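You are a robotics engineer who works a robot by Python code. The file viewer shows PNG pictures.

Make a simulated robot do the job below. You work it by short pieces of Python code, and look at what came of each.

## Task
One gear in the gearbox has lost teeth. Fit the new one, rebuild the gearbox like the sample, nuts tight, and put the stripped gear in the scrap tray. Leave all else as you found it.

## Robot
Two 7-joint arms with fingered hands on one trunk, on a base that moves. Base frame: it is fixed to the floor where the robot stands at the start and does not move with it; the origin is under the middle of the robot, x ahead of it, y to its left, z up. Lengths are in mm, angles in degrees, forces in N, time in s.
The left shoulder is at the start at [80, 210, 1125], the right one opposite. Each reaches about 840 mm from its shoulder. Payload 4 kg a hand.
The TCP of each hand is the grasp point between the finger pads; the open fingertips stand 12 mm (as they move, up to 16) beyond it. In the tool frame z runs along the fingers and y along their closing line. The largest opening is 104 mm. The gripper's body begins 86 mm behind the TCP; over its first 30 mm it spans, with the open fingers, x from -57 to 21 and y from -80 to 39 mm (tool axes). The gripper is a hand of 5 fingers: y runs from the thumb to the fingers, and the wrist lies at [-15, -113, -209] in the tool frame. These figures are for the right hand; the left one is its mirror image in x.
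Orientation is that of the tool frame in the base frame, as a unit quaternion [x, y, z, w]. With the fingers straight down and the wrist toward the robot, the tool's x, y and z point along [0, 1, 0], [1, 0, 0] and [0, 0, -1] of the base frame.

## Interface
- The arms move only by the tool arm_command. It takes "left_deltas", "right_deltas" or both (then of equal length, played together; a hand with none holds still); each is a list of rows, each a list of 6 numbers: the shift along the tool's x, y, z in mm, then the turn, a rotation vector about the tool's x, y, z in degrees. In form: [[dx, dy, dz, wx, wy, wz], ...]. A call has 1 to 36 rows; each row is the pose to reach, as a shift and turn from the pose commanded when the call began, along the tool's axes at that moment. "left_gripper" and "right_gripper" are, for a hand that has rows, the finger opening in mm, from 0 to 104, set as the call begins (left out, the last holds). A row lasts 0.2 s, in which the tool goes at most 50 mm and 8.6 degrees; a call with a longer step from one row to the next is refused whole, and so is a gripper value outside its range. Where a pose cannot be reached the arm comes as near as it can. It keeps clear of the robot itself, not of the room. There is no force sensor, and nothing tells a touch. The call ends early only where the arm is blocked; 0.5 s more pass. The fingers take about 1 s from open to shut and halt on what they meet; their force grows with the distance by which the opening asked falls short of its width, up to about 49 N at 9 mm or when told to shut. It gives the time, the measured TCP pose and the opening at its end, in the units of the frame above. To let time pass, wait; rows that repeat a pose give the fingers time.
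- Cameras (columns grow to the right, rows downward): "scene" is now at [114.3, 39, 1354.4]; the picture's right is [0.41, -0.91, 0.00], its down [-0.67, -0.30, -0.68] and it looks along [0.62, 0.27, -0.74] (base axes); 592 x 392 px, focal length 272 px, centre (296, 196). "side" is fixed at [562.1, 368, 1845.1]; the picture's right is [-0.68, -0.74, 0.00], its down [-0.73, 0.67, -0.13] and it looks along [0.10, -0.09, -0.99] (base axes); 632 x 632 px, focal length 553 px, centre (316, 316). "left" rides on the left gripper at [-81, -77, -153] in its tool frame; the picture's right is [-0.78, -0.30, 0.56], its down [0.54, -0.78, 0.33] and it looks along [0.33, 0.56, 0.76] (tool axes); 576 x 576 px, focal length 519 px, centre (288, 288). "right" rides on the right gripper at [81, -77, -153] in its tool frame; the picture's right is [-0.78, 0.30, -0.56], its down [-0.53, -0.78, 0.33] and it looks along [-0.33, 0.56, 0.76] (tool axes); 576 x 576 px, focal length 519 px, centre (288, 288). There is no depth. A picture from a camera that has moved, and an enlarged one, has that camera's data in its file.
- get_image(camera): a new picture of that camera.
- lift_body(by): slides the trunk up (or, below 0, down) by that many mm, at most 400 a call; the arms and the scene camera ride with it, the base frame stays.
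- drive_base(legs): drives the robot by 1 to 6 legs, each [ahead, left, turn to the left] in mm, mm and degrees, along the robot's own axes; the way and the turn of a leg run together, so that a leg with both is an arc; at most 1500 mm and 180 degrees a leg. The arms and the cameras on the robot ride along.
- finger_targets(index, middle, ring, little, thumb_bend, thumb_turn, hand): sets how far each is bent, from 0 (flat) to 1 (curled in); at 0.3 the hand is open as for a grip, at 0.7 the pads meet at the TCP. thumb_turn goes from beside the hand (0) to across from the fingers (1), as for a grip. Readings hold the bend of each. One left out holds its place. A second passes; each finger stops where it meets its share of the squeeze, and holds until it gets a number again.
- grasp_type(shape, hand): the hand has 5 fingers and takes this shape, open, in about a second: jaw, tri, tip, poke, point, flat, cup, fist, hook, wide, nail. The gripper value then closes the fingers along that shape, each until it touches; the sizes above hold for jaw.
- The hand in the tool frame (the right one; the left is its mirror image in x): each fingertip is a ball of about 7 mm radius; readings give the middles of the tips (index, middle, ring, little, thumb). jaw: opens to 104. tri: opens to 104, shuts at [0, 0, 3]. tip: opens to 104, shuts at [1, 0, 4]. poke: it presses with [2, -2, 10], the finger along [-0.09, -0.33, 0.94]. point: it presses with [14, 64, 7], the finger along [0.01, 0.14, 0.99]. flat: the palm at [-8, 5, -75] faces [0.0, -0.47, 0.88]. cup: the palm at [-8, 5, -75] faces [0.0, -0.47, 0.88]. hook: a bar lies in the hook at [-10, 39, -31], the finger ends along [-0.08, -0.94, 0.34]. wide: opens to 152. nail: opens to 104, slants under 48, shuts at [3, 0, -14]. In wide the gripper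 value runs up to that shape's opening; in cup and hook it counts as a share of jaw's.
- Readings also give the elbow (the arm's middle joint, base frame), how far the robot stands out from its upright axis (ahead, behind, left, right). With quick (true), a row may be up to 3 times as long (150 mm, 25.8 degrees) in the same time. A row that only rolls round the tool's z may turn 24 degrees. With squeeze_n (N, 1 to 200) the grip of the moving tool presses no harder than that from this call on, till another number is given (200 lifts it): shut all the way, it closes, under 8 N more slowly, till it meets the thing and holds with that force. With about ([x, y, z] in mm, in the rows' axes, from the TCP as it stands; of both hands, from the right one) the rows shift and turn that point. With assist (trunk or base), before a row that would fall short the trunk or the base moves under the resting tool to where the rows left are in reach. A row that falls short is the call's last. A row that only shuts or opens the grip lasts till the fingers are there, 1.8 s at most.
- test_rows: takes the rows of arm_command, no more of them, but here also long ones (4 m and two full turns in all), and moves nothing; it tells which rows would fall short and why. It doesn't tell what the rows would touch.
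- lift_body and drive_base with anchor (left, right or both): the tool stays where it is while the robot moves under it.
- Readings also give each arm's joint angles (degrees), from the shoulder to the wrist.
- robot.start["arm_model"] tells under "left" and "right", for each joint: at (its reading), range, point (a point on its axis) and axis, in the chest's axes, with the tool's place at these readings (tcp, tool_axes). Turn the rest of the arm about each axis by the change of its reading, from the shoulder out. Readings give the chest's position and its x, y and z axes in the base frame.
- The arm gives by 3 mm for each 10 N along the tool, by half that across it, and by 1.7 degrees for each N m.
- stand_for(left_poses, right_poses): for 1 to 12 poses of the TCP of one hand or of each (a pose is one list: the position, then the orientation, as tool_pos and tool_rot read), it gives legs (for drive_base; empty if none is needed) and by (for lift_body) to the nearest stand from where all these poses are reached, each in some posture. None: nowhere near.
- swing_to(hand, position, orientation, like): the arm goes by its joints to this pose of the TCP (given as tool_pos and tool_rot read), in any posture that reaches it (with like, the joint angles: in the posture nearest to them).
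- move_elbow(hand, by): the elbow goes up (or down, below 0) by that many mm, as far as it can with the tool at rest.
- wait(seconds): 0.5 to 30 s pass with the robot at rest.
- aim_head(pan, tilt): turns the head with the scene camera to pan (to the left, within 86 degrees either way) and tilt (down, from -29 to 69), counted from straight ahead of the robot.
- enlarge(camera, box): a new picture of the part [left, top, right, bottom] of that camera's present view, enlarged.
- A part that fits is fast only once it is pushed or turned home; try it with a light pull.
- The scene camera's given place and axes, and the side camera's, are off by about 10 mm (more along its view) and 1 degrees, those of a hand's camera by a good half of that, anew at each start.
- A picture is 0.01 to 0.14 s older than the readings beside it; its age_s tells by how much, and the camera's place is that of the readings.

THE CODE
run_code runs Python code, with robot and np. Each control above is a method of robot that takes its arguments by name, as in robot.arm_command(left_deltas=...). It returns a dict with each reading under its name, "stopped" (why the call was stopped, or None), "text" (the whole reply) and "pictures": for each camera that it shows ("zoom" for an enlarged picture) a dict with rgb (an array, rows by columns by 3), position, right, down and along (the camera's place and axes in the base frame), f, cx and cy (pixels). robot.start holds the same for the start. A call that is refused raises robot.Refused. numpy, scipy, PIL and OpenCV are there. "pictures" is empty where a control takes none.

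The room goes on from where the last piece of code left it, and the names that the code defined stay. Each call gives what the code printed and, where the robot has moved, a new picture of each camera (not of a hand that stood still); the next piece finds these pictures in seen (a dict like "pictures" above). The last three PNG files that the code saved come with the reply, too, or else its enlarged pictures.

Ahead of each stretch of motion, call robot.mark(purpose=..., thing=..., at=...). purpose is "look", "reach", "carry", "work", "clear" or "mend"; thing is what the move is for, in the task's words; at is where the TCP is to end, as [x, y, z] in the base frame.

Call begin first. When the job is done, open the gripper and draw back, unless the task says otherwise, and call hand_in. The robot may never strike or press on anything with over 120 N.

Request:
begin()

```text
The code runs in /workdir/runs/start0.
time_s: 0.0
left_tool_pos: [336.6, 406.5, 1036.0]
left_tool_rot: [0.707, 0.707, -0.001, 0.0]
left_gripper_width: 103.6
left_shape: jaw
left_bend: [0.3, 0.3, 0.3, 0.3, 0.3, 0.97]
left_fingertips: [[-5.5, 58.1, 2.9], [10.5, 58.8, 3.7], [27.8, 59.9, 0.3], [43.0, 57.8, -19.2], [0.2, -59.0, 2.5]]
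left_joint angles: [85.5, 64.8, -31.5, 116.8, 76.3, -115.3, 7.6]
left_elbow: [88.7, 475.3, 983.5]
right_tool_pos: [419.5, 84.7, 1010.0]
right_tool_rot: [0.707, 0.707, -0.001, 0.0]
right_gripper_width: 103.8
right_shape: jaw
right_bend: [0.3, 0.3, 0.3, 0.3, 0.3, 0.97]
right_fingertips: [[6.0, 58.1, 3.2], [-11.1, 58.8, 4.3], [-28.0, 59.5, 0.3], [-42.9, 57.2, -19.0], [0.6, -59.5, 1.6]]
right_joint angles: [-64.3, 58.2, 17.3, 96.8, -48.7, -115.3, 14.9]
right_elbow: [181.7, 12.5, 950.1]
trunk travel left (down, up): [-500.0, 340.0]
robot x, y, heading: [-1.5, 3.5, 0.0]
stands out: [496.0, 270.0, 543.0, 296.0]
chest position: [1.3, 2.8, 1124.5]
chest axes: [[1.0, 0.0, -0.0017], [0.0, 1.0, -0.002], [0.0017, 0.002, 1.0]]
head pan, tilt: [23.9, 47.3]
at 0 s; pictures: scene, right, left, side
```

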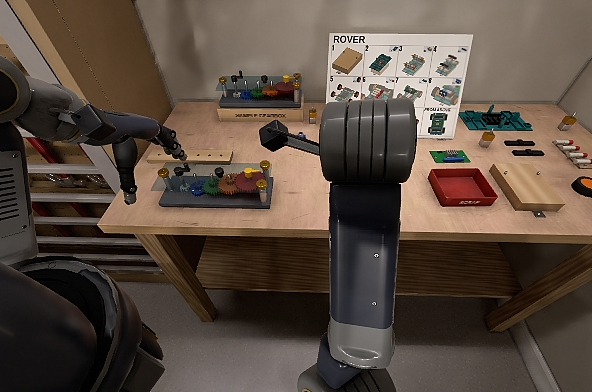

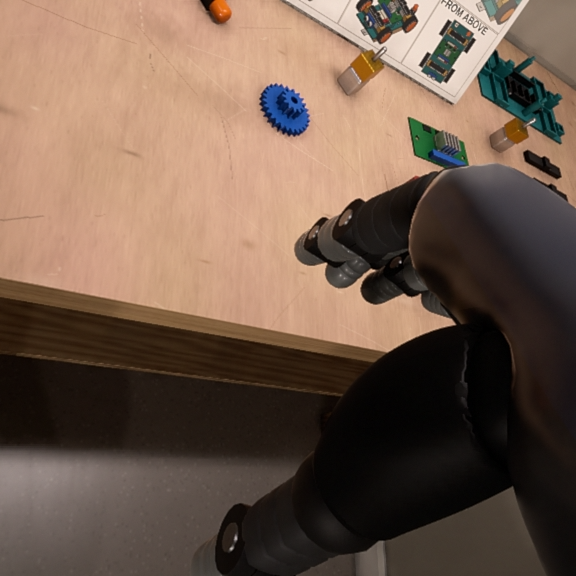

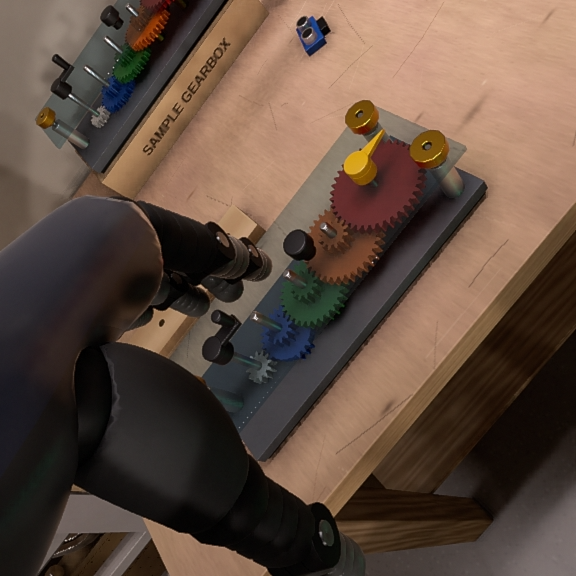

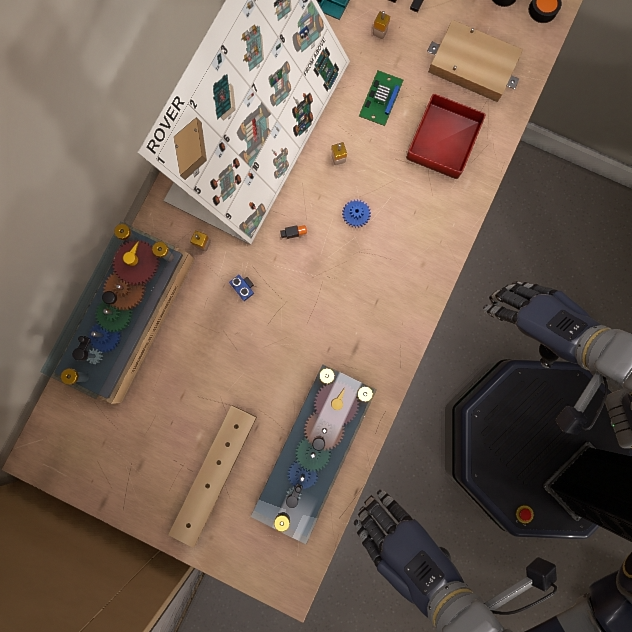

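```python
print(robot.start.keys())
print(robot.start['arm_model'])
for k,v in robot.start['pictures'].items():
    print(k,{a:b for a,b in v.items() if a!='rgb'})
from PIL import Image
import cv2
def save(im,n):
    Image.fromarray(im).save(n)
def zoom(cam,box,n=None):
    r=robot.enlarge(camera=cam,box=box)
    p=r['pictures']['zoom']
    if n: save(p['rgb'],n)
    return p
z1=zoom('side',[230,355,400,555],'a.png')
z2=zoom('side',[30,215,210,415],'b.png')
z3=zoom('left',[170,80,510,480],'c.png')
print(z1['rgb'].shape,{a:b for a,b in z1.items() if a!='rgb'})
```

```text
dict_keys(['stopped', 'text', 'time_s', 'left_tool_pos', 'left_tool_rot', 'left_gripper_width', 'left_shape', 'left_bend', 'left_fingertips', 'left_joint angles', 'left_elbow', 'right_tool_pos', 'right_tool_rot', 'right_gripper_width', 'right_shape', 'right_bend', 'right_fingertips', 'right_joint angles', 'right_elbow', 'trunk travel left (down, up)', 'robot x, y, heading', 'stands out', 'chest position', 'chest axes', 'head pan, tilt', 'pictures', 'arm_model'])
{'left': {'at': [85.49, 64.82, -31.49, 116.77, 76.33, -115.28, 7.57], 'range': [[-107.0, 107.0], [-66.0, 124.0], [-147.0, 147.0], [2.0, 147.0], [-164.0, 164.0], [-115.0, 115.0], [-172.0, 172.0]], 'point': [[78.0, 207.6, 70.6], [78.1, 207.8, 0.6], [84.6, 289.1, -37.5], [88.7, 472.3, -141.9], [126.3, 441.6, -56.7], [219.5, 416.8, 123.1], [261.8, 416.9, 67.2]], 'axis': [[-0.0017, -0.002, 1.0], [0.9969, -0.0786, 0.0015], [-0.0718, -0.903, 0.4236], [0.8334, -0.2876, -0.4719], [-0.4568, 0.1218, -0.8812], [-0.1051, -0.991, -0.0825], [-0.6036, -0.0024, 0.7973]], 'slides': [False, False, False, False, False, False, False], 'tcp': [333.5, 402.4, -86.0], 'tool_axes': [[0.0, 1.0, 0.003], [1.0, 0.0, 0.0022], [0.0022, 0.003, -1.0]]}, 'right': {'at': [-64.29,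 58.19, 17.35, 96.75, -48.65, -115.3, 14.9], 'range': [[-107.0, 107.0], [-66.0, 124.0], [-147.0, 147.0], [2.0, 147.0], [-164.0, 164.0], [-115.0, 115.0], [-172.0, 172.0]], 'point': [[78.0, -212.4, 69.8], [78.1, -212.2, -0.2], [111.4, -143.2, -47.4], [179.3, 11.4, -173.9], [212.9, 17.4, -82.0], [302.4, 64.3, 95.2], [344.7, 64.5, 39.4]], 'axis': [[0.0017, 0.002, -1.0], [0.901, -0.4338, 0.0007], [0.3696, 0.7667, -0.5249], [0.7923, -0.5552, -0.2532], [0.4387, 0.2299, 0.8687], [0.205, -0.9668, 0.1523], [0.6036, 0.0023, -0.7973]], 'slides': [False, False, False, False, False, False, False], 'tcp': [416.3, 79.9, -113.7], 'tool_axes': [[0.0, 1.0, 0.0029], [1.0, 0.0, 0.0022], [0.0022, 0.0029, -1.0]]}}
scene {'position': array([ 114.3,   39. , 1354.4]), 'right': array([ 0.4057, -0.914 ,  0.0011]), 'down': array([-0.6726, -0.2993, -0.6768]), 'along': array([ 0.6189,  0.2738, -0.7362]), 'f': 271.6, 'cx': 296.0, 'cy': 196.0, 'age_s': 0.123}
right {'position': array([ 343. ,  163.2, 1161.7]), 'right': array([ 0.2963, -0.7758,  0.557 ]), 'down': array([-0.7777, -0.5345, -0.3308]), 'along': array([ 0.5544, -0.3352, -0.7617]), 'f': 518.7, 'cx': 288.0, 'cy': 288.0, 'age_s': 0.115}
left {'position': array([ 260.9,  325.6, 1188.9]), 'right': array([-0.2958, -0.7767, -0.5561]), 'down': array([-0.7774,  0.5341, -0.3324]), 'along': array([ 0.5551,  0.334 , -0.7618]), 'f': 518.7, 'cx': 288.0, 'cy': 288.0, 'age_s': 0.107}
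side {'position': array([ 562.1,  368. , 1845.1]), 'right': array([-0.6779, -0.7351,  0.    ]), 'down': array([-0.7287,  0.672 , -0.1317]), 'along': array([ 0.0968, -0.0893, -0.9913]), 'f': 553.2, 'cx': 316.0, 'cy': 316.0, 'age_s': 0.129}
(632, 632, 3) {'position': array([ 562.1,  368. , 1845.1]), 'right': array([-0.6779, -0.7351,  0.    ]), 'down': array([-0.7287,  0.672 , -0.1317]), 'along': array([ 0.0968, -0.0893, -0.9913]), 'f': 1748.0, 'cx': 319.2, 'cy': -123.2, 'age_s': 0.129}
at 0 s; pictures: a.png, b.png, c.png
```

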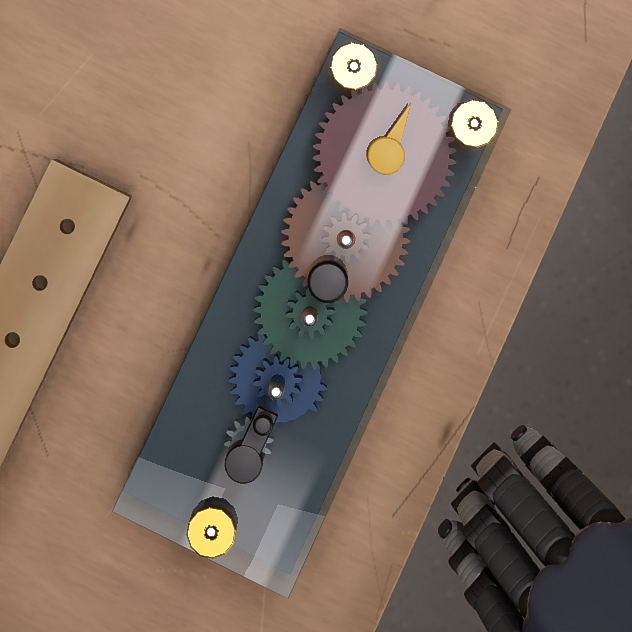

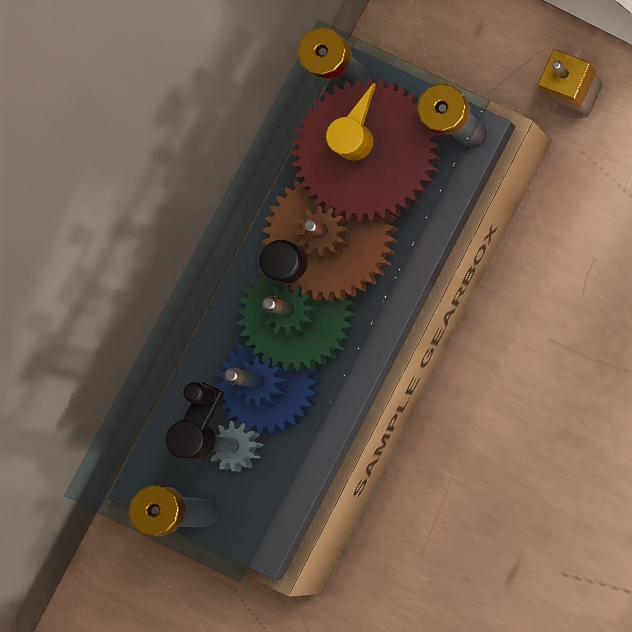

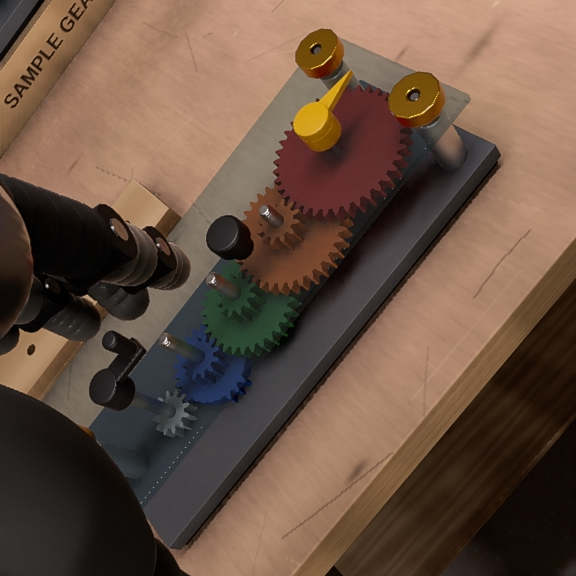

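```python
z=zoom('left',[180,270,340,430],'a.png')
z=zoom('left',[320,80,480,240],'b.png')
z=zoom('left',[240,180,400,340],'c.png')
```

```text
at 0 s; pictures: a.png, b.png, c.png
```

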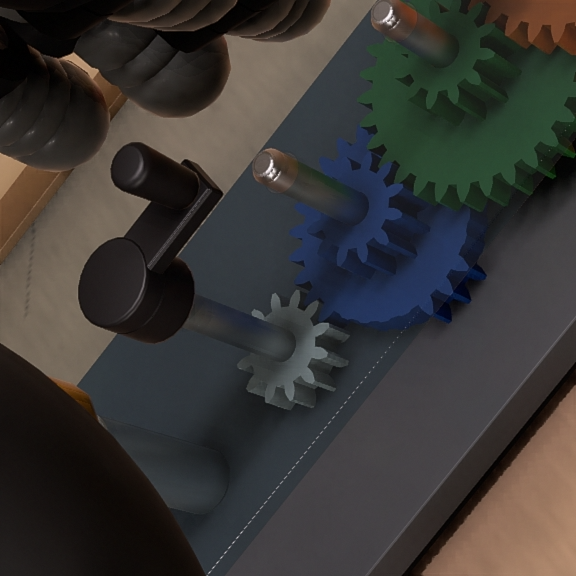

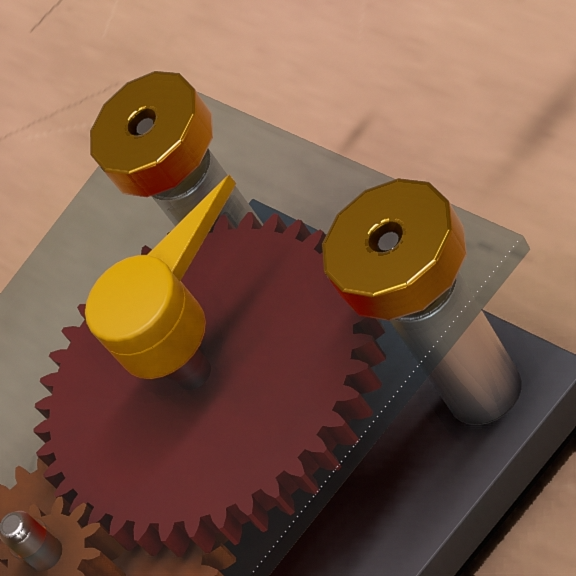

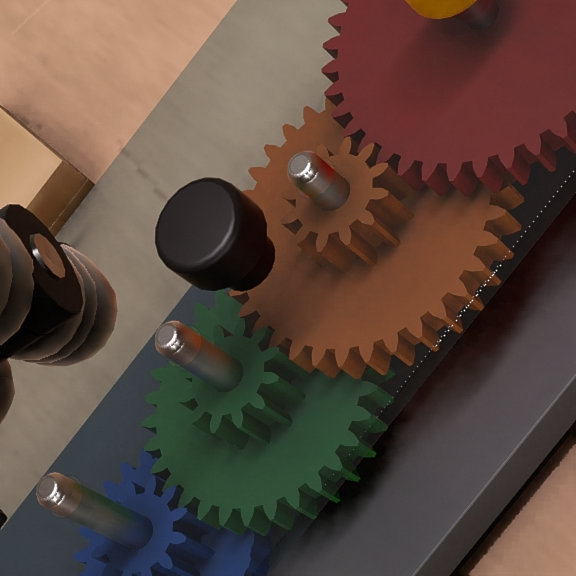

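```python
z=zoom('scene',[140,135,290,225],'a.png')
z=zoom('scene',[205,55,325,135],'b.png')
z=zoom('left',[20,0,220,200],'c.png')
```

```text
at 0 s; pictures: a.png, b.png, c.png
```

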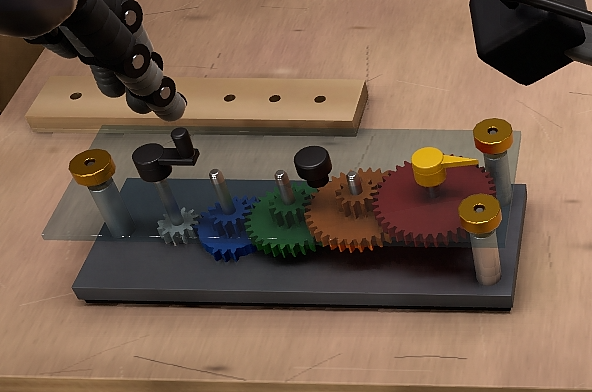

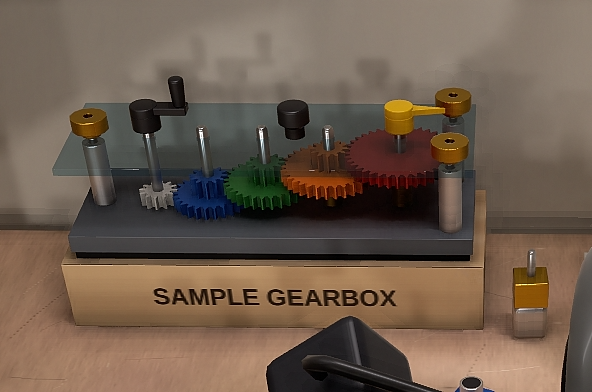

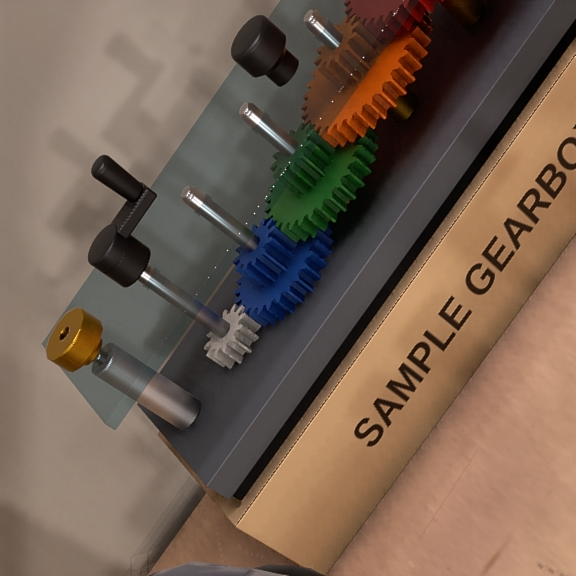

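```python
z=zoom('right',[238,62,334,158],'a.png')
z=zoom('side',[140,395,300,555],'b.png')
z=zoom('side',[320,80,500,260],'c.png')
```

```text
at 0 s; pictures: a.png, b.png, c.png
```

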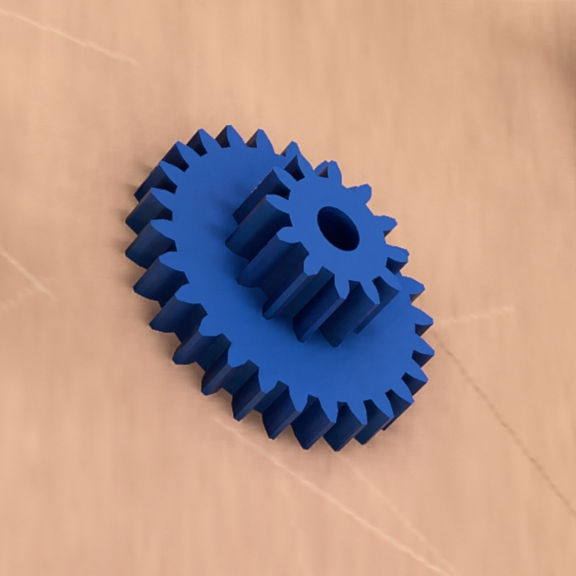

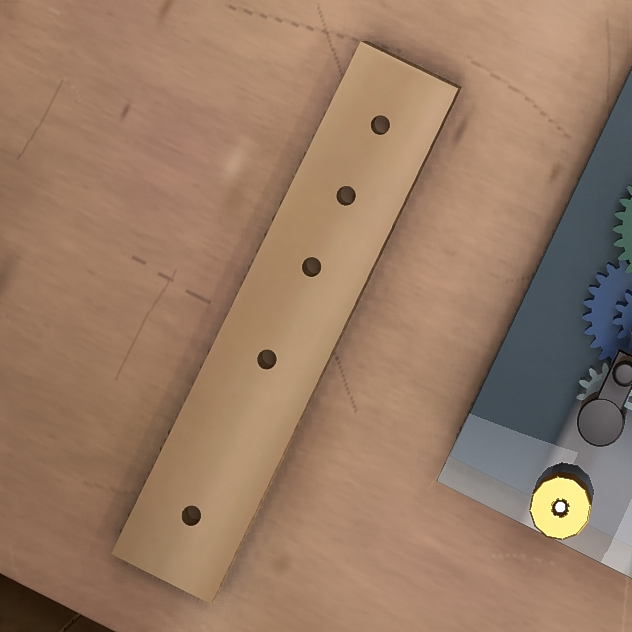

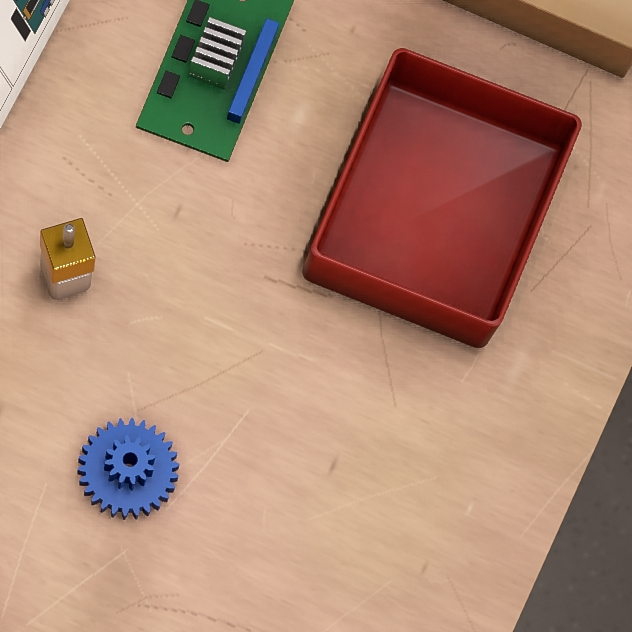

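```python
z=zoom('scene',[245,70,305,110],'a.png')
z=zoom('scene',[212,68,272,108],'b.png')
z=zoom('scene',[150,155,220,205],'c.png')
```

```text
at 0 s; pictures: a.png, b.png, c.png
```

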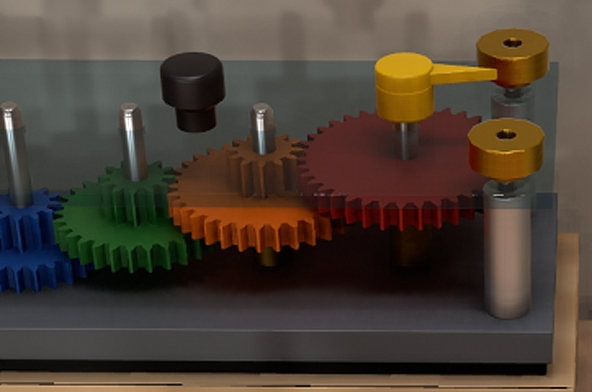

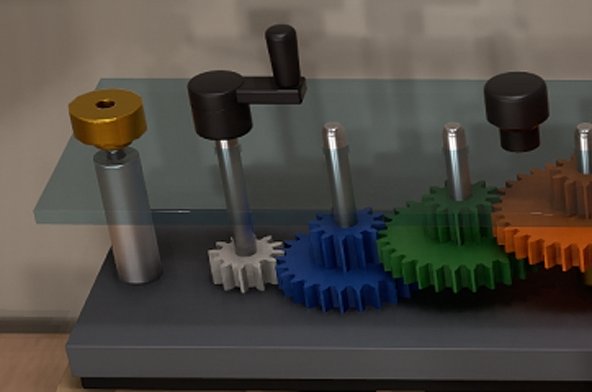

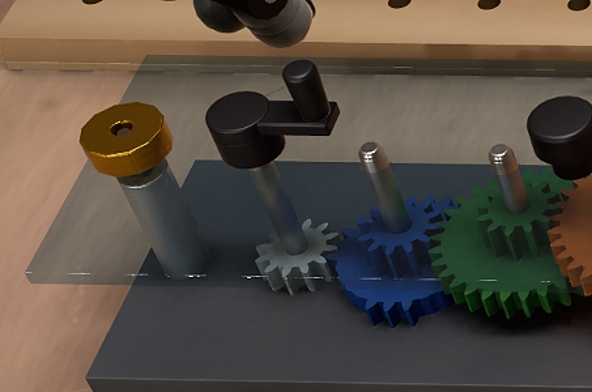

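```python
z=zoom('left',[30,70,130,170],'a.png')
z=zoom('left',[95,0,195,100],'b.png')
z=zoom('scene',[215,152,285,212],'c.png')
```

```text
at 0 s; pictures: a.png, b.png, c.png
```

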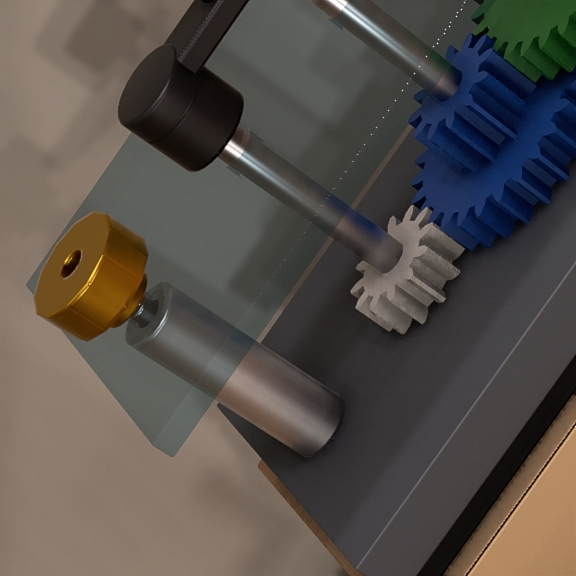

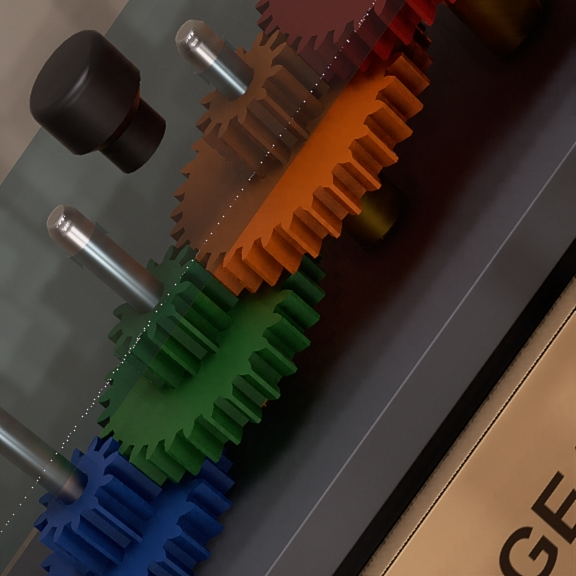

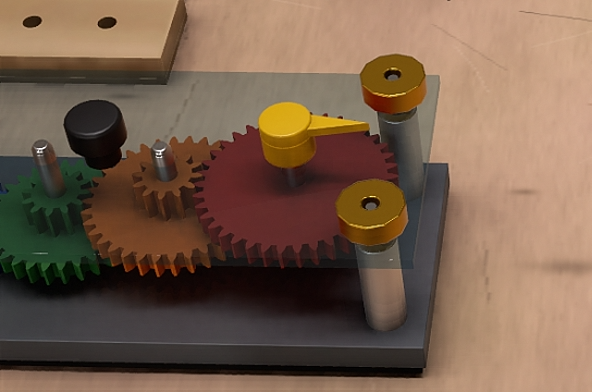

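```python
lib = r'''
import numpy as np, cv2
from PIL import Image
from scipy.spatial.transform import Rotation as Rot
from scipy.optimize import least_squares
np.set_printoptions(precision=2,suppress=True,linewidth=160)
def camR(p): 
    M=np.array([p['right'],p['down'],p['along']],float).T
    u,s,vt=np.linalg.svd(M); return u@vt
def nrm(p,u,v): return np.array([(u-p['cx'])/p['f'],(v-p['cy'])/p['f']])
'''
exec(lib)
OBS=[]  # (cam, pos, R, xy, name, sigma)
def add(cam,p,pts,sig=1.5):
    for n,(u,v) in pts.items():
        OBS.append(dict(cam=cam,pos=np.array(p['position'],float),R=camR(p),xy=nrm(p,u,v),name=n,sig=sig/p['f']))
add('left',zoom('left',[180,270,340,430]),dict(sB=(267,165),sG=(385,14),crank=(113,281),handle=(130,167)))
add('left',zoom('left',[320,80,480,240]),dict(nB=(142,122),nC=(386,237),ptr=(130,300),sO=(14,525),ptip=(231,177)))
add('left',zoom('left',[240,180,400,340]),dict(sO=(303,166),sG=(168,337),sB=(51,489),knob=(196,223)))
add('side',zoom('side',[230,355,400,555]),dict(nB=(354,66),nC=(474,123),nA=(211,532),ptr=(386,155),sO=(346,240),knob=(327,283),sG=(310,319),sB=(276,392),crank=(243,464),handle=(262,425),ptip=(409,104)))
add('scene',zoom('scene',[150,155,220,205]),dict(nA=(122,128),crank=(239,115),handle=(299,72),sB=(370,150),sG=(499,152)))
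add('scene',zoom('scene',[215,152,285,212]),dict(sG=(41,146),knob=(94,121),sO=(160,146),ptr=(285,120),nB=(392,74),nC=(371,204),ptip=(369,124)))
# sample
add('side',zoom('side',[30,215,210,415]),dict(S_nB=(322,51),S_nC=(442,107),S_nA=(154,510),S_ptr=(345,134),S_knob=(280,260),S_sO=(311,226),S_sG=(269,304),S_sB=(231,376),S_crank=(186,439)))
add('scene',zoom('scene',[245,70,305,110]),dict(S_nB=(512,43),S_nC=(506,135),S_ptr=(403,67),S_knob=(191,66),S_sO=(262,108),S_sG=(128,107)))
add('scene',zoom('scene',[212,68,272,108]),dict(S_nA=(105,103),S_crank=(216,85),S_sB=(332,127),S_sG=(454,127),S_knob=(516,86)))
add('left',zoom('left',[30,70,130,170]),dict(S_nA=(71,263),S_crank=(149,85)))
add('left',zoom('left',[95,0,195,100]),dict(S_knob=(64,74),S_sO=(186,31),S_sG=(58,217)))
add('right',zoom('right',[238,62,334,158]),dict(new=(338,228)))
add('side',zoom('side',[320,80,500,260]),dict(new=(130,459),motor1=(69,228),pcb_hole=(188,129)))
def tri(name,corr=None):
    A=np.zeros((3,3));b=np.zeros(3)
    for o in OBS:
        if o['name']!=name: continue
        pos,R=o['pos'],o['R']
        if corr: 
            c=corr[o['cam']]; pos=pos+R@c[:3]; R=R@Rot.from_rotvec(np.radians(c[3:6])).as_matrix()
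        d=R@np.r_[o['xy'],1]; d/=np.linalg.norm(d)
        M=np.eye(3)-np.outer(d,d); A+=M; b+=M@pos
    return np.linalg.lstsq(A,b,rcond=None)[0]
from collections import Counter
def BA(extra=None,verbose=True):
    cnt={}
    for o in OBS: cnt.setdefault(o['name'],set()).add((o['cam'],tuple(np.round(o['pos']/20))))
    names=[n for n in cnt if len(cnt[n])>1]
    cams=['scene','side','left','right']
    pri={'scene':[6,6,10,.7,.7,.7],'side':[6,6,10,.7,.7,.7],'left':[3.5,3.5,5,.4,.4,.4],'right':[3.5,3.5,5,.4,.4,.4]}
    x0=np.r_[np.zeros(24),np.concatenate([tri(n) for n in names])]
    idx={n:i for i,n in enumerate(names)}
    obs=[o for o in OBS if o['name'] in idx]
    def unpack(x): return {c:x[6*i:6*i+6] for i,c in enumerate(cams)},{n:x[24+3*i:27+3*i] for n,i in idx.items()}
    def f(x):
        C,P=unpack(x); r=[]
        RR={c:Rot.from_rotvec(np.radians(C[c][3:])).as_matrix() for c in cams}
        for o in obs:
            q=RR[o['cam']].T@(o['R'].T@(P[o['name']]-o['pos'])-C[o['cam']][:3])
            r+=list((q[:2]/q[2]-o['xy'])/o['sig'])
        for c in cams: r+=list(C[c]/np.array(pri[c]))
        if extra: r+=list(extra(P,C))
        return np.array(r)
    s=least_squares(f,x0,loss='soft_l1',f_scale=2,x_scale='jac')
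    C,P=unpack(s.x)
    if verbose:
        for c in cams: print(c,C[c])
        r=s.fun[:2*len(obs)].reshape(-1,2)
        print('rms',np.sqrt((r**2).mean()),[(o['cam'],o['name'],np.round(e,1)) for o,e in zip(obs,r) if np.abs(e).max()>2.5])
    return C,P
def ex(P,C):
    r=[]
    for a,b in [('nA','nB'),('nB','nC'),('sB','sG'),('sG','sO'),('S_nA','S_nB'),('S_nB','S_nC'),('S_sB','S_sG'),('S_sG','S_sO')]:
        r.append((P[a][2]-P[b][2])/0.3)
    return r
C,P=BA(ex)
for n in P: print(n,P[n])
z=zoom('scene',[420,140,520,215],'a.png')
z=zoom('right',[320,30,480,190],'b.png')
z=zoom('left',[270,0,370,100],'c.png')
```

```text
scene [-5.65 -2.45  9.49  0.18 -0.46  0.5 ]
side [-2.5  -2.24 -3.38  0.09 -0.18  0.04]
left [ 2.43  0.18 -2.84  0.18  0.19 -0.33]
right [ 0.13  0.05  0.04 -0.01  0.01  0.01]
rms 0.4277088787378239 []
sB [473.72 487.83 889.47]
sG [489.42 449.34 889.49]
crank [460.43 523.62 903.84]
handle [469.67 500.69 921.24]
nB [572.34 340.65 896.8 ]
nC [505.85 313.73 896.75]
ptr [525.92 360.61 903.77]
sO [506.86 406.6  889.51]
ptip [537.64 331.44 902.57]
knob [498.94 428.35 903.32]
nA [445.26 560.51 896.83]
S_nB [983.64 430.8  945.86]
S_nC [917.09 403.75 945.86]
S_nA [856.2  650.88 945.89]
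S_ptr [937.67 450.98 952.46]
S_knob [909.92 518.51 952.63]
S_sO [918.38 496.94 938.41]
S_sG [901.13 539.67 938.33]
S_sB [885.35 578.9  938.29]
S_crank [870.62 613.57 953.13]
new [760.47  87.9  846.15]
at 0 s; pictures: a.png, b.png, c.png
```

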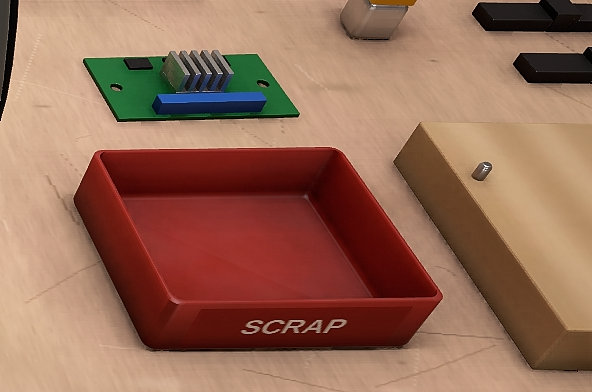

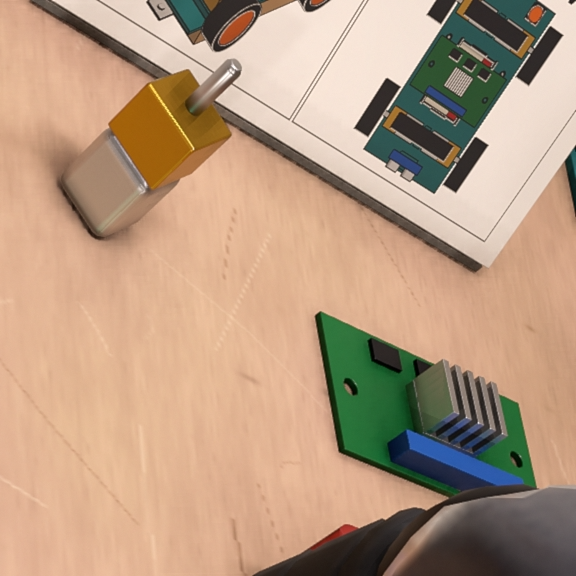

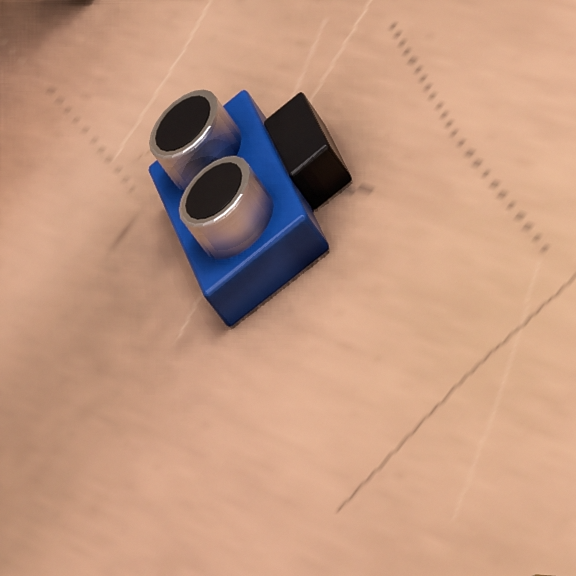

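```python
add('right',zoom('right',[320,30,480,190]),dict(motor1=(235,66),pcb_hole=(350,387),pcbc1=(319,313),pcbc2=(340,451)))
add('side',zoom('side',[320,80,500,260]),dict(pcbc1=(137,126),pcbc2=(229,159),trFL=(312,252),trNL=(497,323),trNR=(581,119),trFR=(397,48)))
add('scene',zoom('scene',[420,140,520,215]),dict(pcb_hole=(117,87),pcbc1=(83,58),pcbc2=(117,120),trFL=(97,151),trNL=(170,304),trNR=(442,298),trFR=(337,148)))
add('side',zoom('side',[140,395,300,555]),dict(h1=(380,125),h2=(346,196),h3=(311,267),h4=(267,359),h5=(191,516),rkFR=(361,42),rkNR=(458,88),rkNL=(213,601),rkFL=(113,553)))
add('scene',zoom('scene',[140,135,290,225]),dict(h1=(320,99),h2=(275,99),h3=(229,98),h5=(76,96),rkFR=(367,81),rkNR=(358,121),rkNL=(26,117),rkFL=(46,77)))
add('side',zoom('side',[230,355,400,555]),dict(cvNR=(510,109),cvFR=(340,29),cvFL=(113,511),cvNL=(289,599)))
add('left',zoom('left',[320,80,480,240]),dict(cvNR=(525,236)))
add('scene',zoom('scene',[150,155,220,205]),dict(cvFL=(146,56),cvNL=(25,272)))
add('scene',zoom('scene',[215,152,285,212]),dict(cvFR=(439,75),cvNR=(414,257)))
add('left',zoom('left',[170,80,510,480]),dict(bpNR=(499,151)))
add('scene',zoom('scene',[215,152,285,212]),dict(bpNR=(428,344)))
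def ex(P,C):
    r=[]
    for a,b in [('nA','nB'),('nB','nC'),('sB','sG'),('sG','sO'),('S_nA','S_nB'),('S_nB','S_nC'),('S_sB','S_sG'),('S_sG','S_sO'),('h1','h5'),('h1','h2'),('h1','h3'),('trFL','trNL'),('trNL','trNR'),('trNR','trFR'),('pcbc1','pcbc2')]:
        r.append((P[a][2]-P[b][2])/0.3)
    return r
C,P=BA(ex)
U=P['ptr']-P['crank'];U[2]=0;U/=np.linalg.norm(U);V=np.array([-U[1],U[0],0]);Z=np.array([0,0,1.])
O=P['crank']*[1,1,0]
def uv(p): return np.array([(p-O)@U,(p-O)@V,p[2]])
def W(u,v,z): return O+u*U+v*V+z*Z
print(U,V,np.degrees(np.arctan2(V[1],V[0])))
for n in P: print(n,P[n],uv(P[n]))
```

```text
scene [-7.5  -4.26  7.8   0.11 -0.44  0.53]
side [ 2.12 -5.13 -3.19 -0.18 -0.45  0.06]
left [ 0.07  0.76 -4.02  0.2   0.3  -0.37]
right [-0.35  0.79  4.41 -0.22 -0.34 -0.21]
rms 0.6520298830868694 [('scene', 'rkNR', array([-2.7,  0.3])), ('left', 'bpNR', array([-1.2, -5.3]))]
[ 0.37 -0.93  0.  ] [0.93 0.37 0.  ] 21.957939273622756
sB [472.64 488.55 891.9 ] [ 38.08  -0.98 891.9 ]
sG [488.3  450.16 891.92] [ 79.53  -0.81 891.92]
crank [459.31 524.23 906.29] [  0.     0.   906.29]
handle [468.52 501.33 923.7 ] [ 24.68  -0.02 923.7 ]
nB [571.2  341.71 899.14] [211.12  35.52 899.14]
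nC [504.88 314.87 899.08] [211.21 -36.02 899.08]
ptr [524.86 361.65 906.11] [175.29  -0.   906.11]
sO [505.77 407.53 891.94] [125.61  -0.55 891.94]
ptip [536.59 332.53 904.9 ] [206.69  -0.01 904.9 ]
knob [497.82 429.22 905.76] [102.52   0.19 905.76]
nA [444.15 561.28 899.17] [-40.03  -0.2  899.17]
S_nB [982.1  431.47 947.43] [281.51 450.17 947.43]
S_nC [915.61 404.48 947.47] [281.68 378.42 947.47]
S_nA [855.1  651.59 947.41] [ 29.87 414.7  947.41]
S_ptr [936.09 451.59 954.19] [245.65 415.03 954.19]
S_knob [908.57 519.24 954.31] [172.62 414.8  954.31]
S_sO [917.03 497.71 940.11] [195.75 414.6  940.11]
S_sG [899.81 540.38 940.01] [149.73 414.58 940.01]
S_sB [884.1  579.59 939.96] [107.49 414.67 939.96]
S_crank [869.53 614.32 954.63] [ 69.83 414.15 954.63]
new [760.48  88.   838.79] [517.2  116.2  838.79]
motor1 [864.58  37.57 882.52] [602.9  193.89 882.52]
pcb_hole [880.88 -71.83 821.5 ] [710.45 168.11 821.5 ]
pcbc1 [902.2  -52.08 820.61] [700.11 195.26 820.61]
pcbc2 [851.79 -75.48 820.52] [702.96 139.75 820.52]
trFL [775.55 -59.49 852.75] [659.63  75.02 852.75]
trNL [ 678.34 -102.38  852.71] [663.05 -31.16 852.71]
trNR [ 730.75 -218.01  852.74] [789.9  -25.79 852.74]
trFR [ 827.65 -173.87  852.74] [785.19  80.58 852.74]
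h1 [615.99 522.27 834.53] [ 60.41 144.58 834.53]
h2 [602.74 554.66 834.52] [ 25.41 144.4  834.52]
h3 [589.83 587.37 834.53] [ -9.76 144.66 834.53]
h5 [544.95 698.5  834.53] [-129.61  144.59  834.53]
rkFR [650.26 503.75 832.81] [ 90.4  169.44 832.81]
rkNR [604.73 484.42 833.69] [ 91.3  119.98 833.69]
rkNL [510.77 715.21 834.53] [-157.89  119.13  834.53]
rkFL [555.94 735.15 834.37] [-159.49  168.49  834.37]
cvNR [496.39 294.18 886.  ] [227.22 -51.64 886.  ]
cvFR [591.4  332.87 885.75] [226.87  50.95 885.75]
cvFL [485.6  595.07 885.6 ] [-55.87  50.87 885.6 ]
cvNL [389.86 555.99 887.17] [-55.42 -52.54 887.17]
bpNR [496.44 293.09 837.74] [228.25 -52.   837.74]
at 0 s; pictures: 044_zoom.png, 045_zoom.png, 046_zoom.png
```

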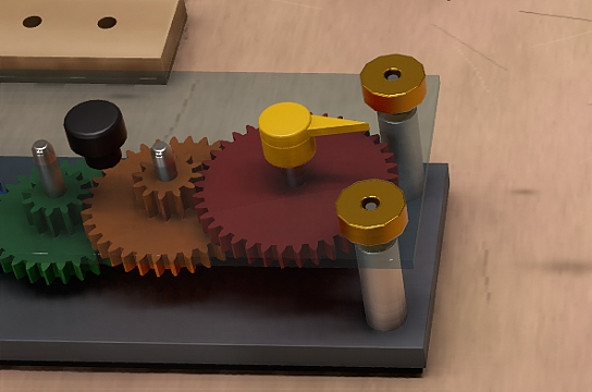

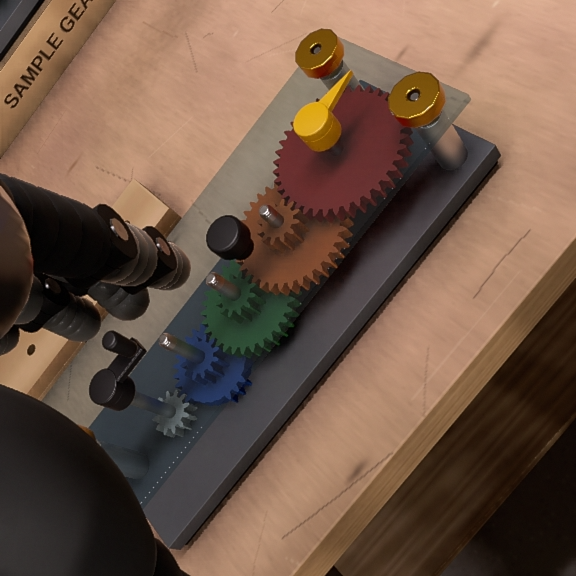

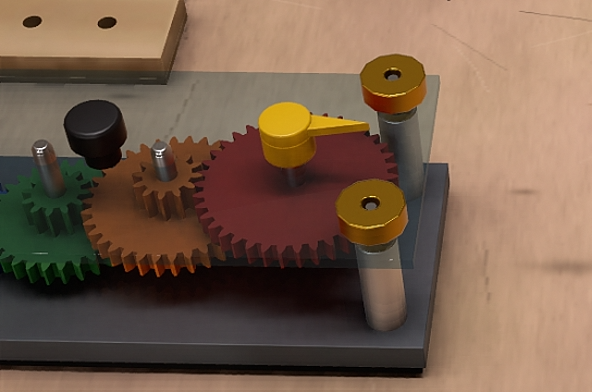

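```python
def cpose(cam,p):
    R=camR(p); c=C[cam]
    return np.array(p['position'])+R@c[:3], R@Rot.from_rotvec(np.radians(c[3:6])).as_matrix()
def proj(cam,p,X):
    pos,R=cpose(cam,p); q=(np.atleast_2d(X)-pos)@R
    return np.c_[q[:,0]/q[:,2]*p['f']+p['cx'],q[:,1]/q[:,2]*p['f']+p['cy']]
def ray(cam,p,u,v):
    pos,R=cpose(cam,p); d=R@np.r_[nrm(p,u,v),1]; return pos,d/np.linalg.norm(d)
def onz(cam,p,u,v,z):
    o,d=ray(cam,p,u,v); return o+d*(z-o[2])/d[2]
def onaxis(cam,p,u,v,X):
    o,d=ray(cam,p,u,v); t=((X[:2]-o[:2])@d[:2])/(d[:2]@d[:2]); return o+t*d
def circ(c,r,n=72):
    a=np.linspace(0,2*np.pi,n+1); return np.array(c)+r*np.c_[np.cos(a),np.sin(a),0*a]
def draw(cam,p,lines,name=None,col=(0,255,0),up=2,pts=()):
    im=cv2.resize(np.ascontiguousarray(p['rgb']),None,fx=up,fy=up,interpolation=cv2.INTER_CUBIC)
    for L in lines:
        q=proj(cam,p,L)*up-0.5
        if np.abs(q).max()>1e5: continue
        cv2.polylines(im,[np.round(q*16).astype(np.int32)],False,col,1,cv2.LINE_AA,4)
    for X in pts:
        q=proj(cam,p,X)[0]*up-0.5
        if np.abs(q).max()>1e5: continue
        cv2.drawMarker(im,tuple(int(round(a)) for a in q),(255,0,255),cv2.MARKER_CROSS,12,1)
    if name: save(im,name)
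    return im
def model(du=0,dv=0,dz=0):
    w=lambda u,v,z: W(u+du,v+dv,z+dz)
    L=[]
    for u,v in [(-40,0),(211.3,36),(211.3,-36)]:
        L+=[circ(w(u,v,899),12),circ(w(u,v,890),12),circ(w(u,v,886),6),circ(w(u,v,881),7.5),circ(w(u,v,838),7.5)]
    for u in (0,175.4): L+=[circ(w(u,0,906),10),circ(w(u,0,890),10)]
    L+=[circ(w(102.6,0,906),10),circ(w(102.6,0,896),10),circ(w(102.6,0,886),6)]
    for i,(u,r) in enumerate([(38,28),(79.7,32),(125.6,36),(175.4,40)]):
        L+=[circ(w(u,0,839+9*i),r),circ(w(u,0,847+9*i),r)]
        if i<3: L+=[circ(w(u,0,857+9*i),14),circ(w(u,0,892),3)]
    return L
p=zoom('left',[30,0,200,170]); draw('left',p,model(70,414.6,48.3),'a.png')
p=zoom('left',[190,220,390,420]); draw('left',p,model(),'b.png')
p=zoom('left',[300,80,480,260]); draw('left',p,model(),'c.png')
```

```text
at 0 s; pictures: a.png, b.png, c.png
```

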